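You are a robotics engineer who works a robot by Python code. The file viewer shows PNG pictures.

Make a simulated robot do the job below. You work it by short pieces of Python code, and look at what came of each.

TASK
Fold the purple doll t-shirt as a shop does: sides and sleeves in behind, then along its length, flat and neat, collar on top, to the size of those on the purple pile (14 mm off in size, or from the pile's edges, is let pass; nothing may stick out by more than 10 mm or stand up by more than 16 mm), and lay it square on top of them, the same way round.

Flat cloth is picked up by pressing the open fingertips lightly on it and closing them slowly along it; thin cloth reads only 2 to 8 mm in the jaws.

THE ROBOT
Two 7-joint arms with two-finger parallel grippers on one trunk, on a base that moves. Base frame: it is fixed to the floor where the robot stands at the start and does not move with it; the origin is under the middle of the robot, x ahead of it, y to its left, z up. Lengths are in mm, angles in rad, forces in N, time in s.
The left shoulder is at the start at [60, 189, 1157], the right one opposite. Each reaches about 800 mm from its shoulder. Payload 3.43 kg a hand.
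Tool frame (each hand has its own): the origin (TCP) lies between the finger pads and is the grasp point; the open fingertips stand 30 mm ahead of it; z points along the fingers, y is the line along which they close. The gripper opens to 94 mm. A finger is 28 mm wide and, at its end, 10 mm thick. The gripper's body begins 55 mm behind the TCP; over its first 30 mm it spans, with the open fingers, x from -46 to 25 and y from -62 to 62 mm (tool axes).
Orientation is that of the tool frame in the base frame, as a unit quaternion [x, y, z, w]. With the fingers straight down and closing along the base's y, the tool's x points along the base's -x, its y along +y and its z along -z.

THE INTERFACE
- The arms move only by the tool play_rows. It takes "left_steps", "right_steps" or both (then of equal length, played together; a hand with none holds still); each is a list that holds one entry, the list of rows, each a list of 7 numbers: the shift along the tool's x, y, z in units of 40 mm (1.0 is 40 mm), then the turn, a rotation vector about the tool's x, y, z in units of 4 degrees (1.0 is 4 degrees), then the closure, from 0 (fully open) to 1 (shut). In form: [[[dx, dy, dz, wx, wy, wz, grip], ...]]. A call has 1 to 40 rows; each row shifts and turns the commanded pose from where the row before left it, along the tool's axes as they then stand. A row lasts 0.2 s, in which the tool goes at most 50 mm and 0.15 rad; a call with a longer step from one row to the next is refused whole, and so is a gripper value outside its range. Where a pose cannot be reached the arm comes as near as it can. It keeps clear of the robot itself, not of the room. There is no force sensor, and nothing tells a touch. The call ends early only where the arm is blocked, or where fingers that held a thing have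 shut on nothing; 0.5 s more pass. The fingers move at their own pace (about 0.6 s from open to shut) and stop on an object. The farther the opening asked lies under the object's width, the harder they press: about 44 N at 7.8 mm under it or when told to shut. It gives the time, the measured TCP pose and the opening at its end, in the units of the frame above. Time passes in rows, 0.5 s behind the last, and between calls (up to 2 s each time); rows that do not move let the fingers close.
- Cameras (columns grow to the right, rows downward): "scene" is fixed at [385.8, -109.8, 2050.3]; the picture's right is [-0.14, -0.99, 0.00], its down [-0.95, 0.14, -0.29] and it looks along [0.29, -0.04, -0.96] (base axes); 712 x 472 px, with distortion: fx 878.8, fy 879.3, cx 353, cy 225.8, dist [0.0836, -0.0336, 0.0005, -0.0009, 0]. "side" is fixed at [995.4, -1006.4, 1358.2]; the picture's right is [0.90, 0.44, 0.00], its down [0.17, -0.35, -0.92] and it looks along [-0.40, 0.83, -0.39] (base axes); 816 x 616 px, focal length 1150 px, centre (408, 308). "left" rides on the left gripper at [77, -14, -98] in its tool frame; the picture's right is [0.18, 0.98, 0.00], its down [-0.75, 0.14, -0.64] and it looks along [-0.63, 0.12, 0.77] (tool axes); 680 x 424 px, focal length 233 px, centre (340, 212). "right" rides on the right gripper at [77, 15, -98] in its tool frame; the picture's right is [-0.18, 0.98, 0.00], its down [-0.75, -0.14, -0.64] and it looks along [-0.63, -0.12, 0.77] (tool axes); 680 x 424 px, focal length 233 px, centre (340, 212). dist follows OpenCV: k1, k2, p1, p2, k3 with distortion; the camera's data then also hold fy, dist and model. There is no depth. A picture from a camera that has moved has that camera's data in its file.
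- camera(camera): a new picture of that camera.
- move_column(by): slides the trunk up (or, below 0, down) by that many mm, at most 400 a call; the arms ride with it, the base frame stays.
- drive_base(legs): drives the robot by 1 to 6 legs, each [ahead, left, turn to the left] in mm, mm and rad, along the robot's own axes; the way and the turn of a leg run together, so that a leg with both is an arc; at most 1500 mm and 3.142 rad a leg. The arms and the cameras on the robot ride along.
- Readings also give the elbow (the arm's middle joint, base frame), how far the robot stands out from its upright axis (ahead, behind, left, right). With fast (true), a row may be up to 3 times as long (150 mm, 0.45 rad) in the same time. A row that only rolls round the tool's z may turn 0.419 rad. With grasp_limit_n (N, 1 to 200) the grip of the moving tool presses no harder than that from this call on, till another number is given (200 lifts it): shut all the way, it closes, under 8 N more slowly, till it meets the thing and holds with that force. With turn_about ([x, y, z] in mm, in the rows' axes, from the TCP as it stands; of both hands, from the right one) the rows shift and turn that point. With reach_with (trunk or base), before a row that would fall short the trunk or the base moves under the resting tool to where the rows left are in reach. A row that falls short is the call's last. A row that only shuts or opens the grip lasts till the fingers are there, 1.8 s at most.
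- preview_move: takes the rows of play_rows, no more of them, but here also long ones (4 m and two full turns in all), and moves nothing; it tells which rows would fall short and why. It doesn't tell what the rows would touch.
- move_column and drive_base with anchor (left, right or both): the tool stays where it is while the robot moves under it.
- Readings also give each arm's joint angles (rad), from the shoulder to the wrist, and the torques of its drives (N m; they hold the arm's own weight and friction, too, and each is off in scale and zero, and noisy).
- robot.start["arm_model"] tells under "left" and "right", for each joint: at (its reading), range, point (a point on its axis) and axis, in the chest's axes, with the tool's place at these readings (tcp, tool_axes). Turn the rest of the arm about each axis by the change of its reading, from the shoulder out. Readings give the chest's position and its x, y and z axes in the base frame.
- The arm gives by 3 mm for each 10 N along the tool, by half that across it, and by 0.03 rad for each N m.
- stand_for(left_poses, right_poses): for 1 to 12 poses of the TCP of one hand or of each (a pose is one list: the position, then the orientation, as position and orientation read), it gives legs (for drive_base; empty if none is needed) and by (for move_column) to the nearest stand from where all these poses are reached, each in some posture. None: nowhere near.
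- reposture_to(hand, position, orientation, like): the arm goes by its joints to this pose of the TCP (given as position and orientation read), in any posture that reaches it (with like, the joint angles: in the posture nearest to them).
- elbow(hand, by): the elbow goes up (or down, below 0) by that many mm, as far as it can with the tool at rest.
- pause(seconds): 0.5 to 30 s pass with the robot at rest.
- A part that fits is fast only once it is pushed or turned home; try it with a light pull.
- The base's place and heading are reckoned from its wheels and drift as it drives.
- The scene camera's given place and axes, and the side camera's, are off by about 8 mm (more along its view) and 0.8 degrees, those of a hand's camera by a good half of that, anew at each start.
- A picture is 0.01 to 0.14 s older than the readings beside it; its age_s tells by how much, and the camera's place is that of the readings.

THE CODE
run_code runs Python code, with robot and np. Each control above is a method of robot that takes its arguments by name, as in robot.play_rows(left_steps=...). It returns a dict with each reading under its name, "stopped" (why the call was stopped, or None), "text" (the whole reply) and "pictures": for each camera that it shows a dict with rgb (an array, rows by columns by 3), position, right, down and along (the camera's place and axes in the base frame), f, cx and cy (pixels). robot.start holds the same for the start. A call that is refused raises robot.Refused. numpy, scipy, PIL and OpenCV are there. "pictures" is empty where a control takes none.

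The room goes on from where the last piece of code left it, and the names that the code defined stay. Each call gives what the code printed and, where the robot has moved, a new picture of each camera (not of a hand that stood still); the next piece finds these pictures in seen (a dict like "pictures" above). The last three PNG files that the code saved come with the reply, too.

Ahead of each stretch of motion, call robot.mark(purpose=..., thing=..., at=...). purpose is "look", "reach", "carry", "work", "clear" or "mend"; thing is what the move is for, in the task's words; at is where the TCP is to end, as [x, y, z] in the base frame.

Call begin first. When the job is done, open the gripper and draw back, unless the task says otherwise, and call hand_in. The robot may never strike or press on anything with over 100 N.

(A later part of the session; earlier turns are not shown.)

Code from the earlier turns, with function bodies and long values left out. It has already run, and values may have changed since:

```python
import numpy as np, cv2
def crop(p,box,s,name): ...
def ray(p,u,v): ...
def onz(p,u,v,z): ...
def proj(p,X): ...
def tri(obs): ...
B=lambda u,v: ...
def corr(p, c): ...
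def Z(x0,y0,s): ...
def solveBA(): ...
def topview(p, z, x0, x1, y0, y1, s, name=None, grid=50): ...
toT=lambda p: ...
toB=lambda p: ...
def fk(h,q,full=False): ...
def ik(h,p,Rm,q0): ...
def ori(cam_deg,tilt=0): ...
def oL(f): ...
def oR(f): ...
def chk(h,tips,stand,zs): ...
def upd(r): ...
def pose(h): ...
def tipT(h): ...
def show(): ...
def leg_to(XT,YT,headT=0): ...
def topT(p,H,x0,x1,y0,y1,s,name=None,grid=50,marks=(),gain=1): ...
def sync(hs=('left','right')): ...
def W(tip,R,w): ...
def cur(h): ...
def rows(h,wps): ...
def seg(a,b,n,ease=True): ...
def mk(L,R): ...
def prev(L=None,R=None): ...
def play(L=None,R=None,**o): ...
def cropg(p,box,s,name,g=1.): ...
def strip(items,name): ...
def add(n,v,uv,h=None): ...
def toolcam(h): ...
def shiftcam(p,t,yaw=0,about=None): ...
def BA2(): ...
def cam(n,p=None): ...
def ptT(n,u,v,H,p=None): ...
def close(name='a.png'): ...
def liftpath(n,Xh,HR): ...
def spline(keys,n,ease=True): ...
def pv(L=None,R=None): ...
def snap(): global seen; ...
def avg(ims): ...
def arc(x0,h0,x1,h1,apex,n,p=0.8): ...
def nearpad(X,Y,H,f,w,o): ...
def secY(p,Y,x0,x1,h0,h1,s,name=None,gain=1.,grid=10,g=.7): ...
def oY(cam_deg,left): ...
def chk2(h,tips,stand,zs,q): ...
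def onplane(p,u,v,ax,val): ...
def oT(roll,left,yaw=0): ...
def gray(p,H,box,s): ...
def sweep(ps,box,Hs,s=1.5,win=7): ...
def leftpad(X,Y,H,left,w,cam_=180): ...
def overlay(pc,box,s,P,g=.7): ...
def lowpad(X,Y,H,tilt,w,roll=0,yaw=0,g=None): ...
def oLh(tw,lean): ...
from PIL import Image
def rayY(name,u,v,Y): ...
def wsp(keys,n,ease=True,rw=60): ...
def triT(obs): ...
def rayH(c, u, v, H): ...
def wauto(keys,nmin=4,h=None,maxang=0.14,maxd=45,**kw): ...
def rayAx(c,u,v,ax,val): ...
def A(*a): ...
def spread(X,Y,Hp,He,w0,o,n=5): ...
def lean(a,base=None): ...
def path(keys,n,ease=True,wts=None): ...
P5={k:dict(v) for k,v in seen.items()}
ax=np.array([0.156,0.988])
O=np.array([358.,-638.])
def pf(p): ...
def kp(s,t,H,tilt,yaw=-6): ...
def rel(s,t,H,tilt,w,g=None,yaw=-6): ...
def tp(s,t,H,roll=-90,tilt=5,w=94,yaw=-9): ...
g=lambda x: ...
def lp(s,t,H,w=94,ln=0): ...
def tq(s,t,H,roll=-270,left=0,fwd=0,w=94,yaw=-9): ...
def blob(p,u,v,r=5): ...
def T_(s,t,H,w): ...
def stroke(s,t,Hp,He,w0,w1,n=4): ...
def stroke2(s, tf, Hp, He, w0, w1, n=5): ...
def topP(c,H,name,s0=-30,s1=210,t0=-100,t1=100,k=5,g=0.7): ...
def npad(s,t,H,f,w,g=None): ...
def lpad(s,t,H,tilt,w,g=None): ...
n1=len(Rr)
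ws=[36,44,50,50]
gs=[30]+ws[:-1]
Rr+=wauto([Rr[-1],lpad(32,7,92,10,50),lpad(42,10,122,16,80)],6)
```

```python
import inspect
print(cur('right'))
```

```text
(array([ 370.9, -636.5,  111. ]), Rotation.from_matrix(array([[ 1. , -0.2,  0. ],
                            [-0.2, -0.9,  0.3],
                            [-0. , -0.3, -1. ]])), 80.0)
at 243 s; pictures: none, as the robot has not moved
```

```python
snap(); P20=seen
cropg(seen['right'],(0,0,680,424),2,'a.png',0.7)
print({k:v for k,v in seen['side'].items() if k!='rgb'})
def projB(c,P):
    d=np.array(P)-np.array(c['position']);z=d@np.array(c['along'])
    return c['cx']+c['f']*(d@np.array(c['right']))/z, c['cy']+c['f']*(d@np.array(c['down']))/z
xy=O+90*ax
print(projB(seen['side'],toB([xy[0],xy[1],777+60])),projB(seen['scene'],toB([xy[0],xy[1],777+60])))
Image.fromarray(seen['side']['rgb']).save('b.png')
cropg(seen['left'],(0,0,680,424),2,'c.png',0.7)
```

```text
{'position': array([  995.4, -1006.4,  1358.2]), 'right': array([0.9, 0.4, 0. ]), 'down': array([ 0.2, -0.4, -0.9]), 'along': array([-0.4,  0.8, -0.4]), 'f': 1149.5, 'cx': 408.0, 'cy': 308.0, 'age_s': 0.083}
(np.float64(720.51128064822), np.float64(831.7939317851102)) (np.float64(555.5438415564076), np.float64(78.09065486394408))
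at 243 s; pictures: a.png, b.png, c.png
```

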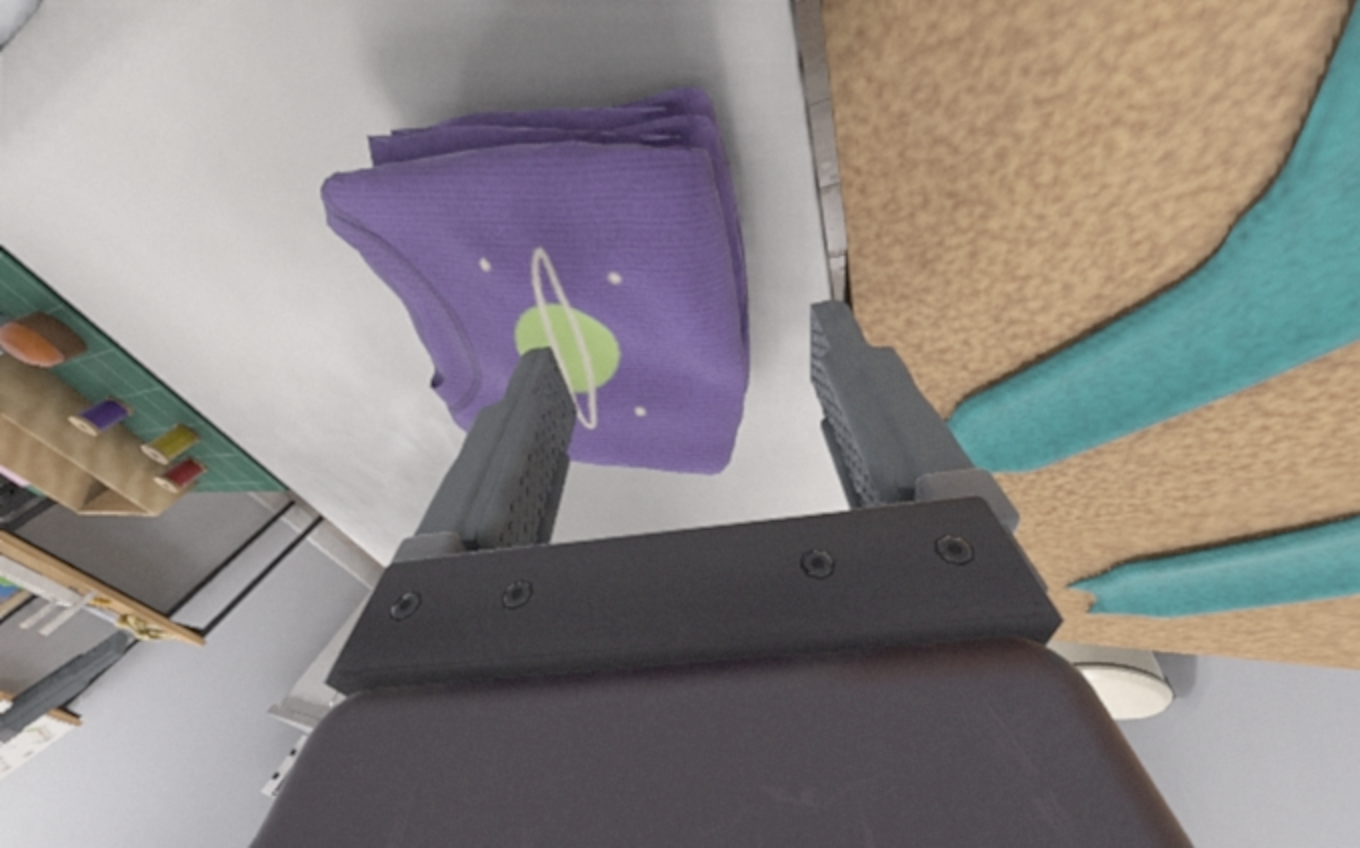

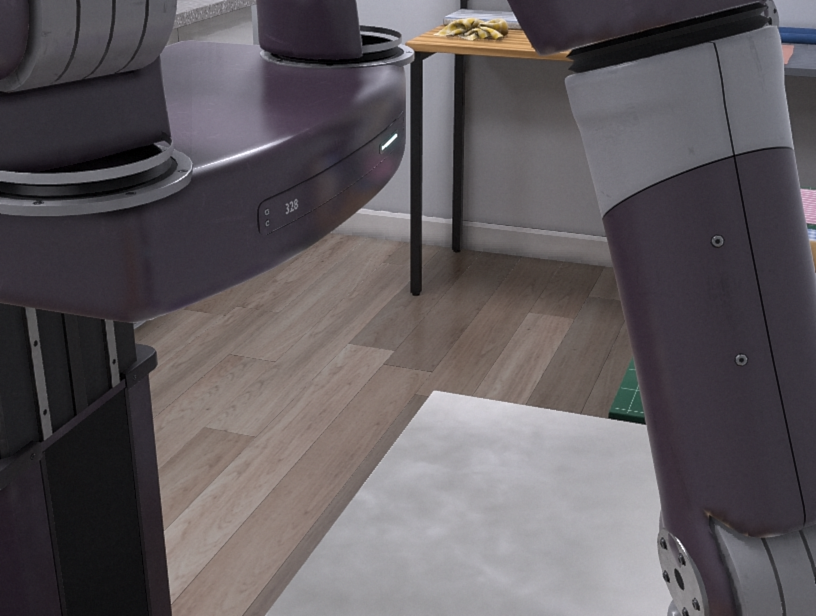

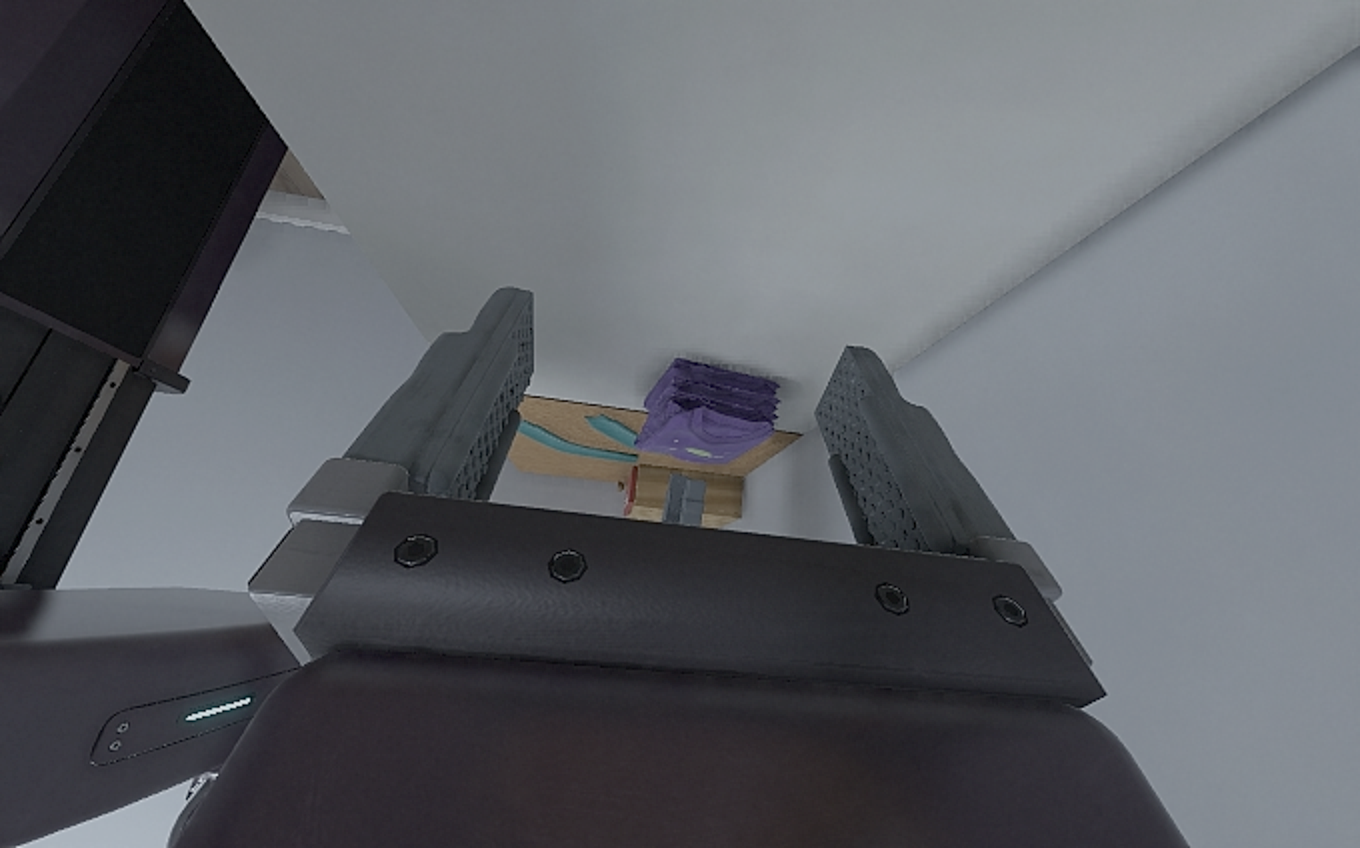

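```python
im=Image.fromarray(seen['left']['rgb']).crop((305,165,405,245)).rotate(180).resize((1200,960),Image.BICUBIC)
Image.fromarray((255*(np.array(im)/255.)**0.55).astype(np.uint8)).save('a.png')
Image.fromarray(seen['scene']['rgb']).resize((1424,944),Image.BICUBIC).save('b.png')
topP(cam('right'),86,'c.png')
path=wauto([cur('right'), tq(-10,-10,180,0,20,0,94), tq(-30,-60,240,0,22,0,94)],8)
print(len(path)); pv(None,path)
```

```text
8
every row is in reach
at 243 s; pictures: scene, side, a.png, b.png, c.png
```

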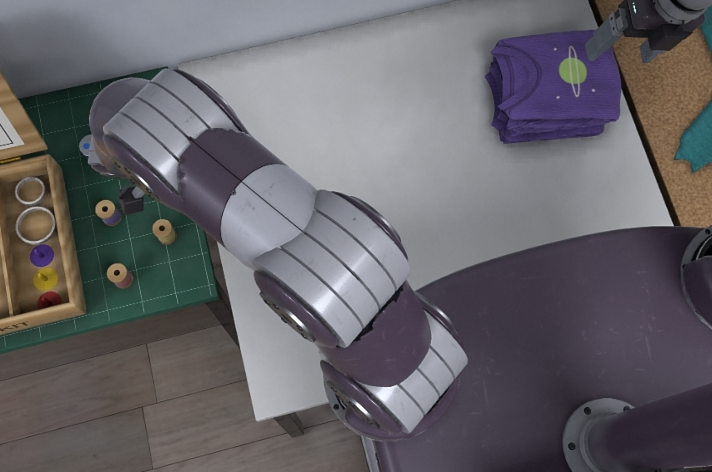

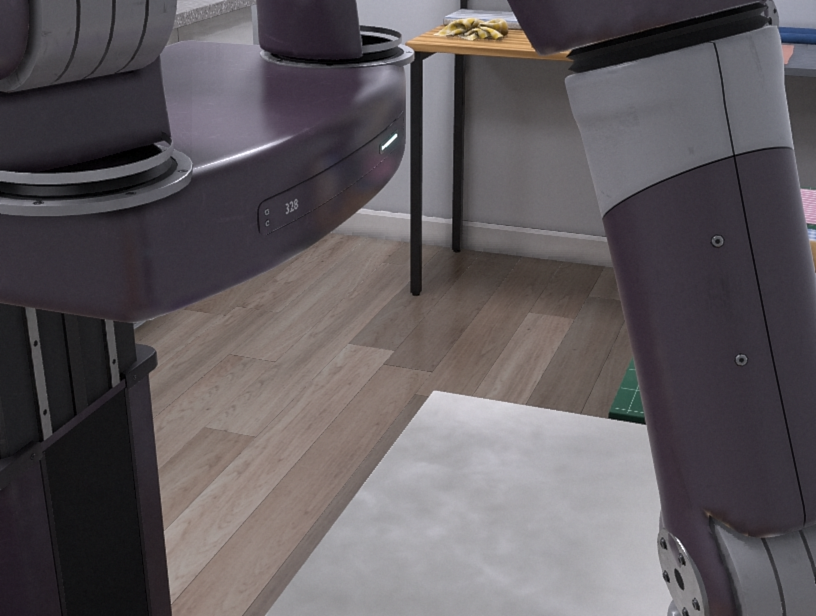

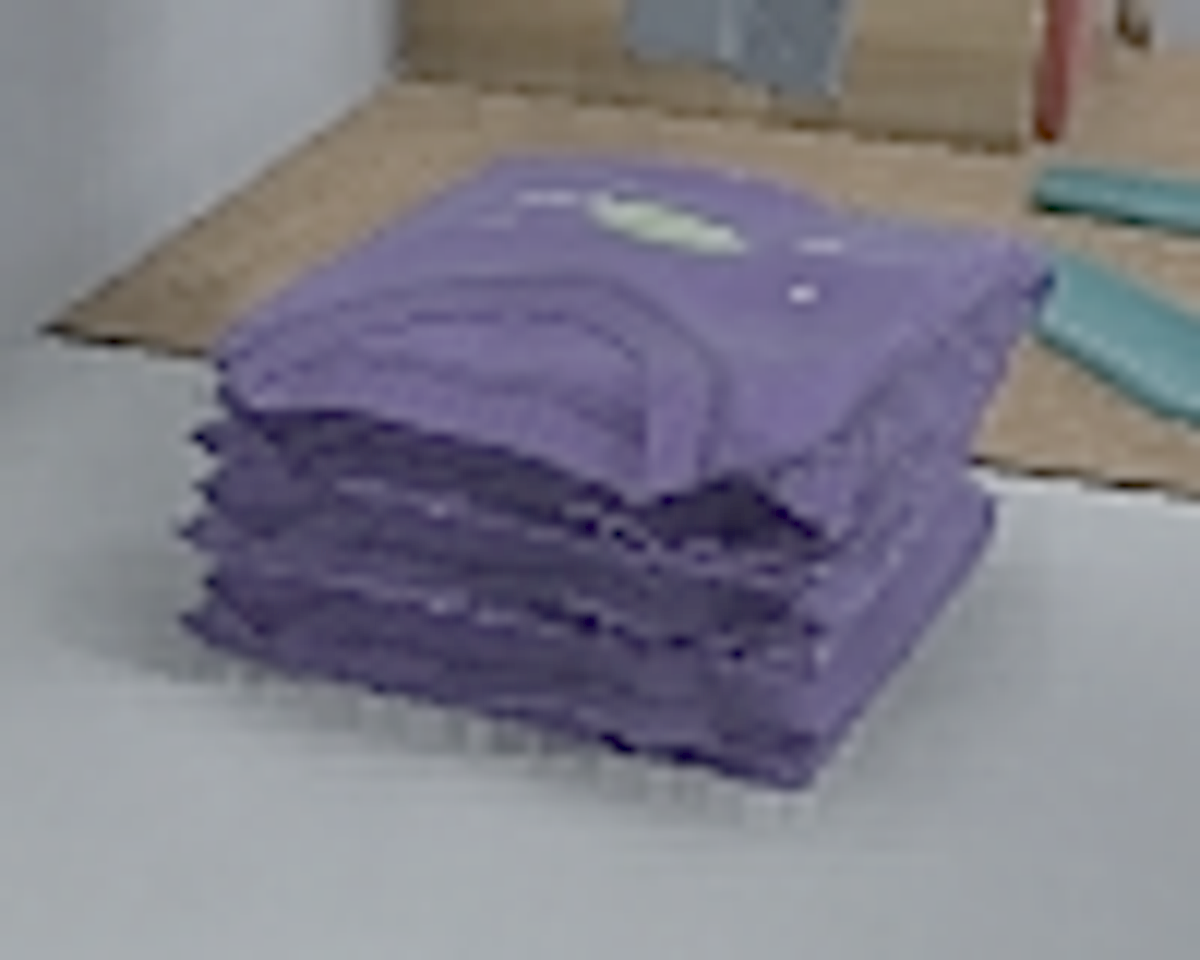

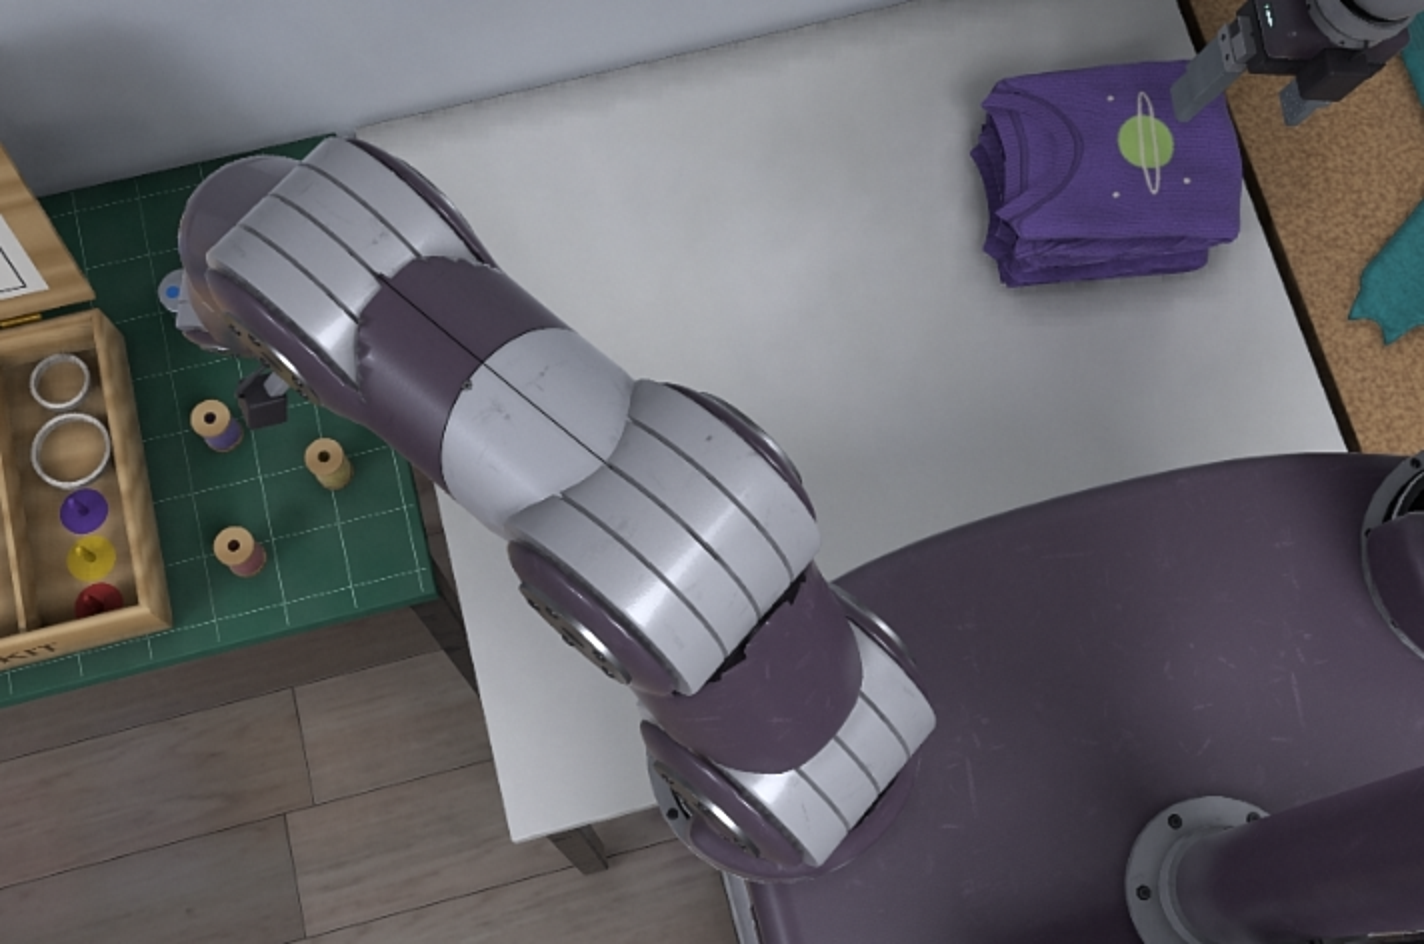

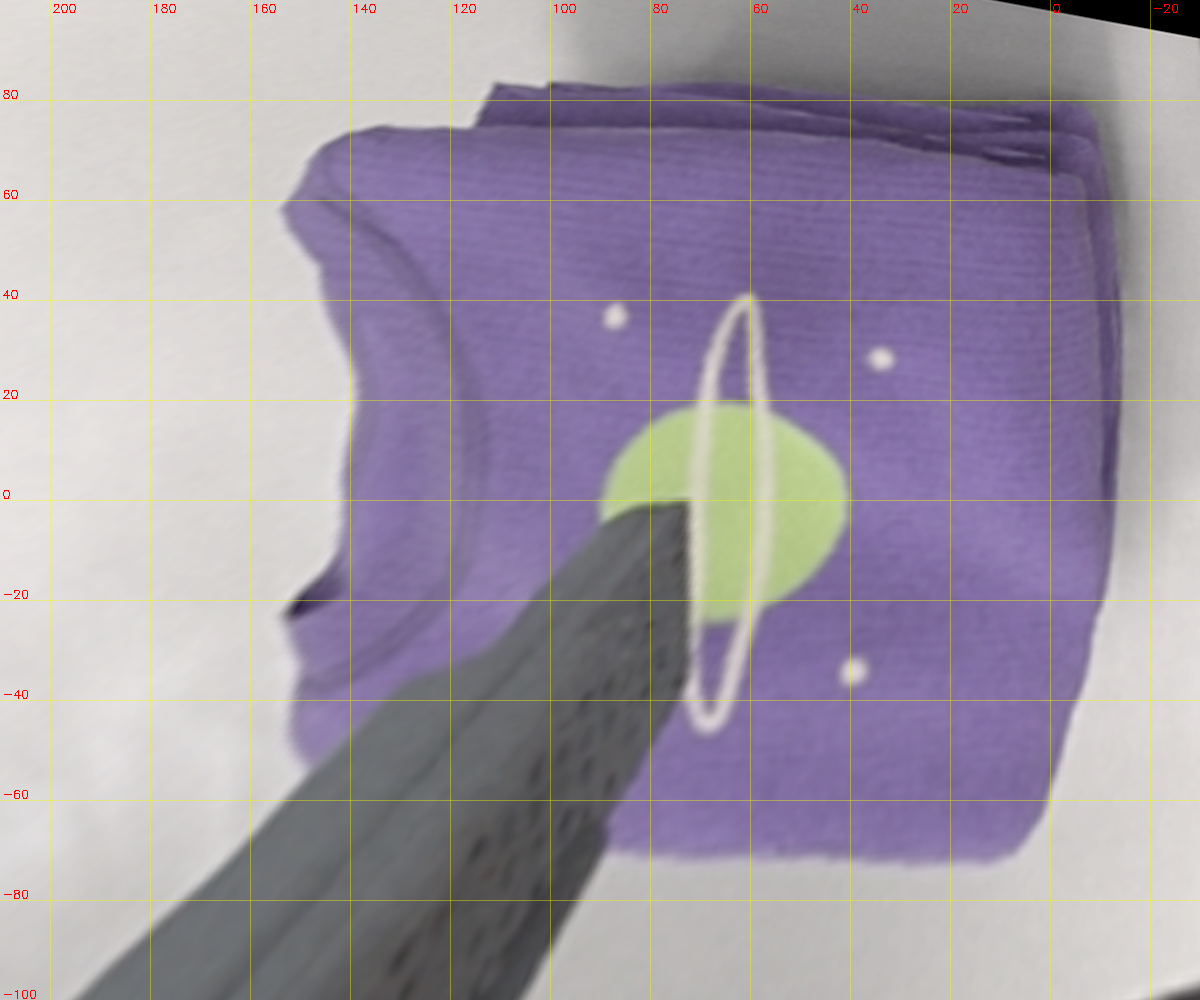

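```python
cl,cr,cs=cam('left'),cam('right'),cam('scene')
# dots: right cam px
R_={'far_collar':(485/2,264/2),'far_fold':(614/2,277/2),'near_fold':(640/2,411/2)}
S_={'far_collar':(1110/2,98/2),'near_collar':(1116/2,194/2),'near_fold':(1187/2,181/2)}
def L_(x,y): return (405-x/12-0.5,245-y/12-0.5)
Lp={'near_collar':L_(803,293),'near_fold':L_(822,245),'far_fold':L_(555,198),'far_collar':L_(497,222)}
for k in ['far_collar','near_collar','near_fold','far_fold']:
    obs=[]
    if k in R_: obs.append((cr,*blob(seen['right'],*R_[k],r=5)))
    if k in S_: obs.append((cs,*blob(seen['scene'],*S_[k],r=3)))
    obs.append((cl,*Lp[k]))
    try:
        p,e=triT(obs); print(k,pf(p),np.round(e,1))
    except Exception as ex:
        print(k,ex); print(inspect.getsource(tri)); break
def rayS(c,u,v,s):
    a=pf(rayH(c,u,v,60));b=pf(rayH(c,u,v,110));k=(s-a[0])/(b[0]-a[0]);return np.round(a+k*(b-a),1)
for x,y in [(495,160),(560,152),(620,152),(680,156),(740,170),(800,195),(850,215),(920,222),(1000,228),(1040,240)]:
    print((x,y),rayS(cl,*L_(x,y),0),rayS(cl,*L_(x,y),15))
print('dots',rayS(cl,*Lp['near_fold'],38),rayS(cl,*Lp['far_fold'],34),rayS(cl,*Lp['near_collar'],95),rayS(cl,*Lp['far_collar'],90))
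```

```text
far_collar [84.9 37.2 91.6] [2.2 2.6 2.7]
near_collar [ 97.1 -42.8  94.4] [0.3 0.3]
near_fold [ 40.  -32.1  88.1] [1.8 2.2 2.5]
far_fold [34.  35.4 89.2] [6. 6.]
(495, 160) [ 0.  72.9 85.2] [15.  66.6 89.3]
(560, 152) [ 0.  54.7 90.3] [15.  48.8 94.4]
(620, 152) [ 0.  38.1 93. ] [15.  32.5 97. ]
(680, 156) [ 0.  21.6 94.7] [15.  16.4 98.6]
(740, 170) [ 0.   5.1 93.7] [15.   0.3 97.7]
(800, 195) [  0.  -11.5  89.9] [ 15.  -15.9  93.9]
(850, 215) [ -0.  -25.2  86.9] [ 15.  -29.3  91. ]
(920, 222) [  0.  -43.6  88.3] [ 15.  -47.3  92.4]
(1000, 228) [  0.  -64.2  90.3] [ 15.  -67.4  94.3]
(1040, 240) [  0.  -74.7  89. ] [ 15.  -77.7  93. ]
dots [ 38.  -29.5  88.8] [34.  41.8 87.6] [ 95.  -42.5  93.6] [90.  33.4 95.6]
at 243 s; pictures: none, as the robot has not moved
```

```python
e=path[-1]
robot.mark(purpose='clear',thing='purple doll t-shirt',at=[float(v) for v in W(*e)[0]])
r=play(None,path); print(r['stopped']); show()
```

```text
right meas-cmd [-2.4  0.4  2.1] ang [-0.1 -0.   0. ]
None
left tip [273.  -79.8 202.8] z [0.002, -0.526, -0.85] x [-0.004, 0.85, -0.526] open 94.1 q [0.599, 0.445, 0.965, 1.319, 0.621, 0.848, -2.688] tq [-0.03, -10.51, -7.51, -2.4, 0.24, 0.48, 0.04]
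right tip [ 294.1 -658.4  242.1] z [0.059, 0.368, -0.928] x [0.988, -0.156, 0.001] open 92.8 q [0.574, 0.616, 0.316, 1.829, -2.527, -0.634, -0.962] tq [-1.19, -11.48, -8.26, -2.69, 0.05, -0.53, 0.05]
base [458.9, -361.3, 0.113] chest [461.8, -359.9, 1279.6] t 245.4
at 245 s; pictures: scene, right, side
```

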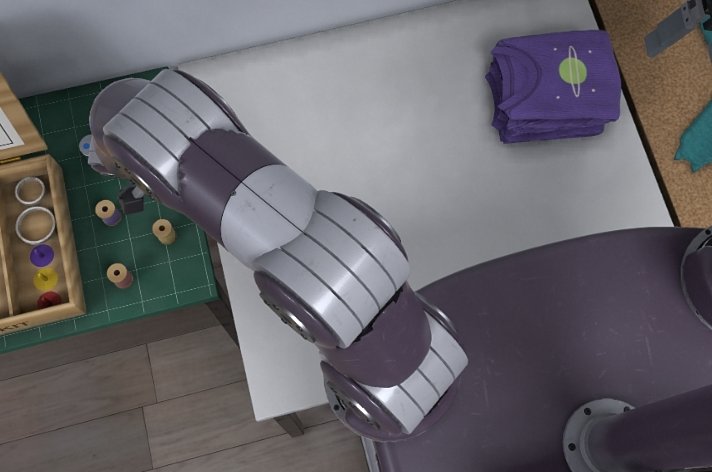

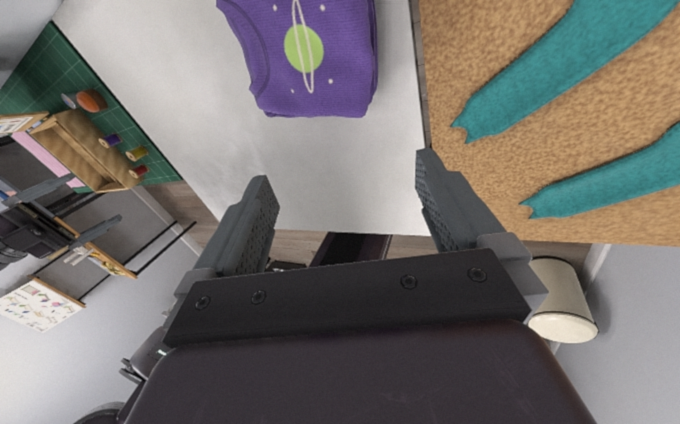

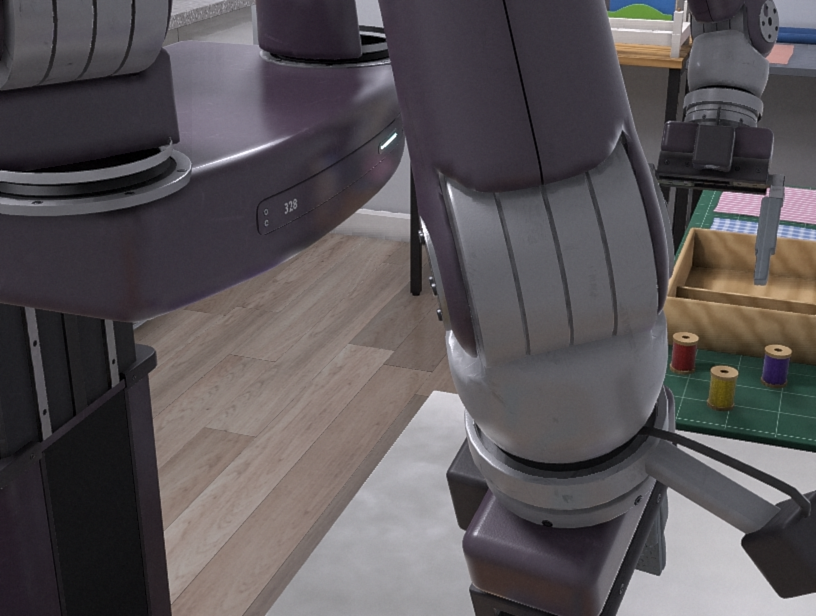

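```python
P21=seen
a=topP(cam('scene',P5['scene']),56,None,k=3,s0=-40,s1=220,t0=-120,t1=110)
b=topP(cam('scene'),86,None,k=3,s0=-40,s1=220,t0=-120,t1=110)
Image.fromarray(np.hstack([a,b])).save('a.png')
cropg(seen['right'],(180,0,440,150),5,'b.png',0.7)
```

```text
at 245 s; pictures: a.png, b.png
```

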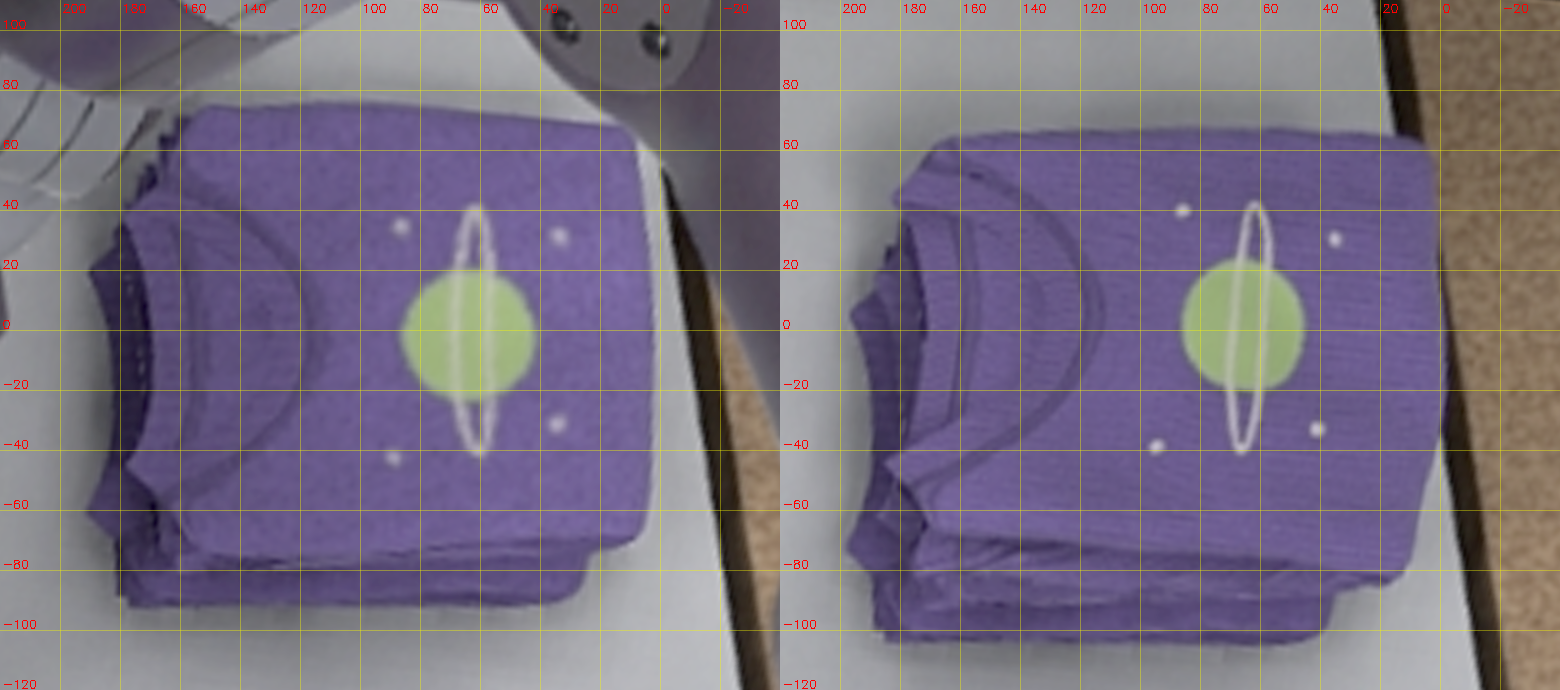

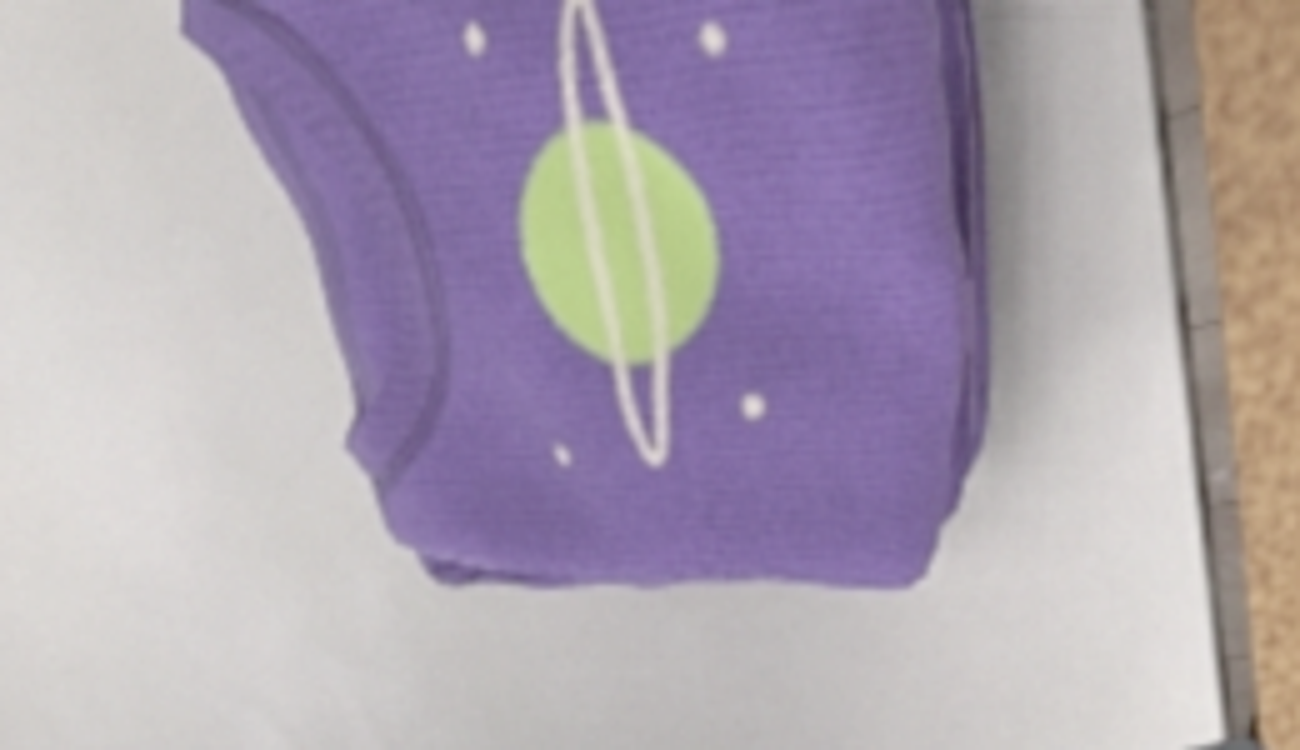

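Request:
hand_in()

```text
Handed in.
```

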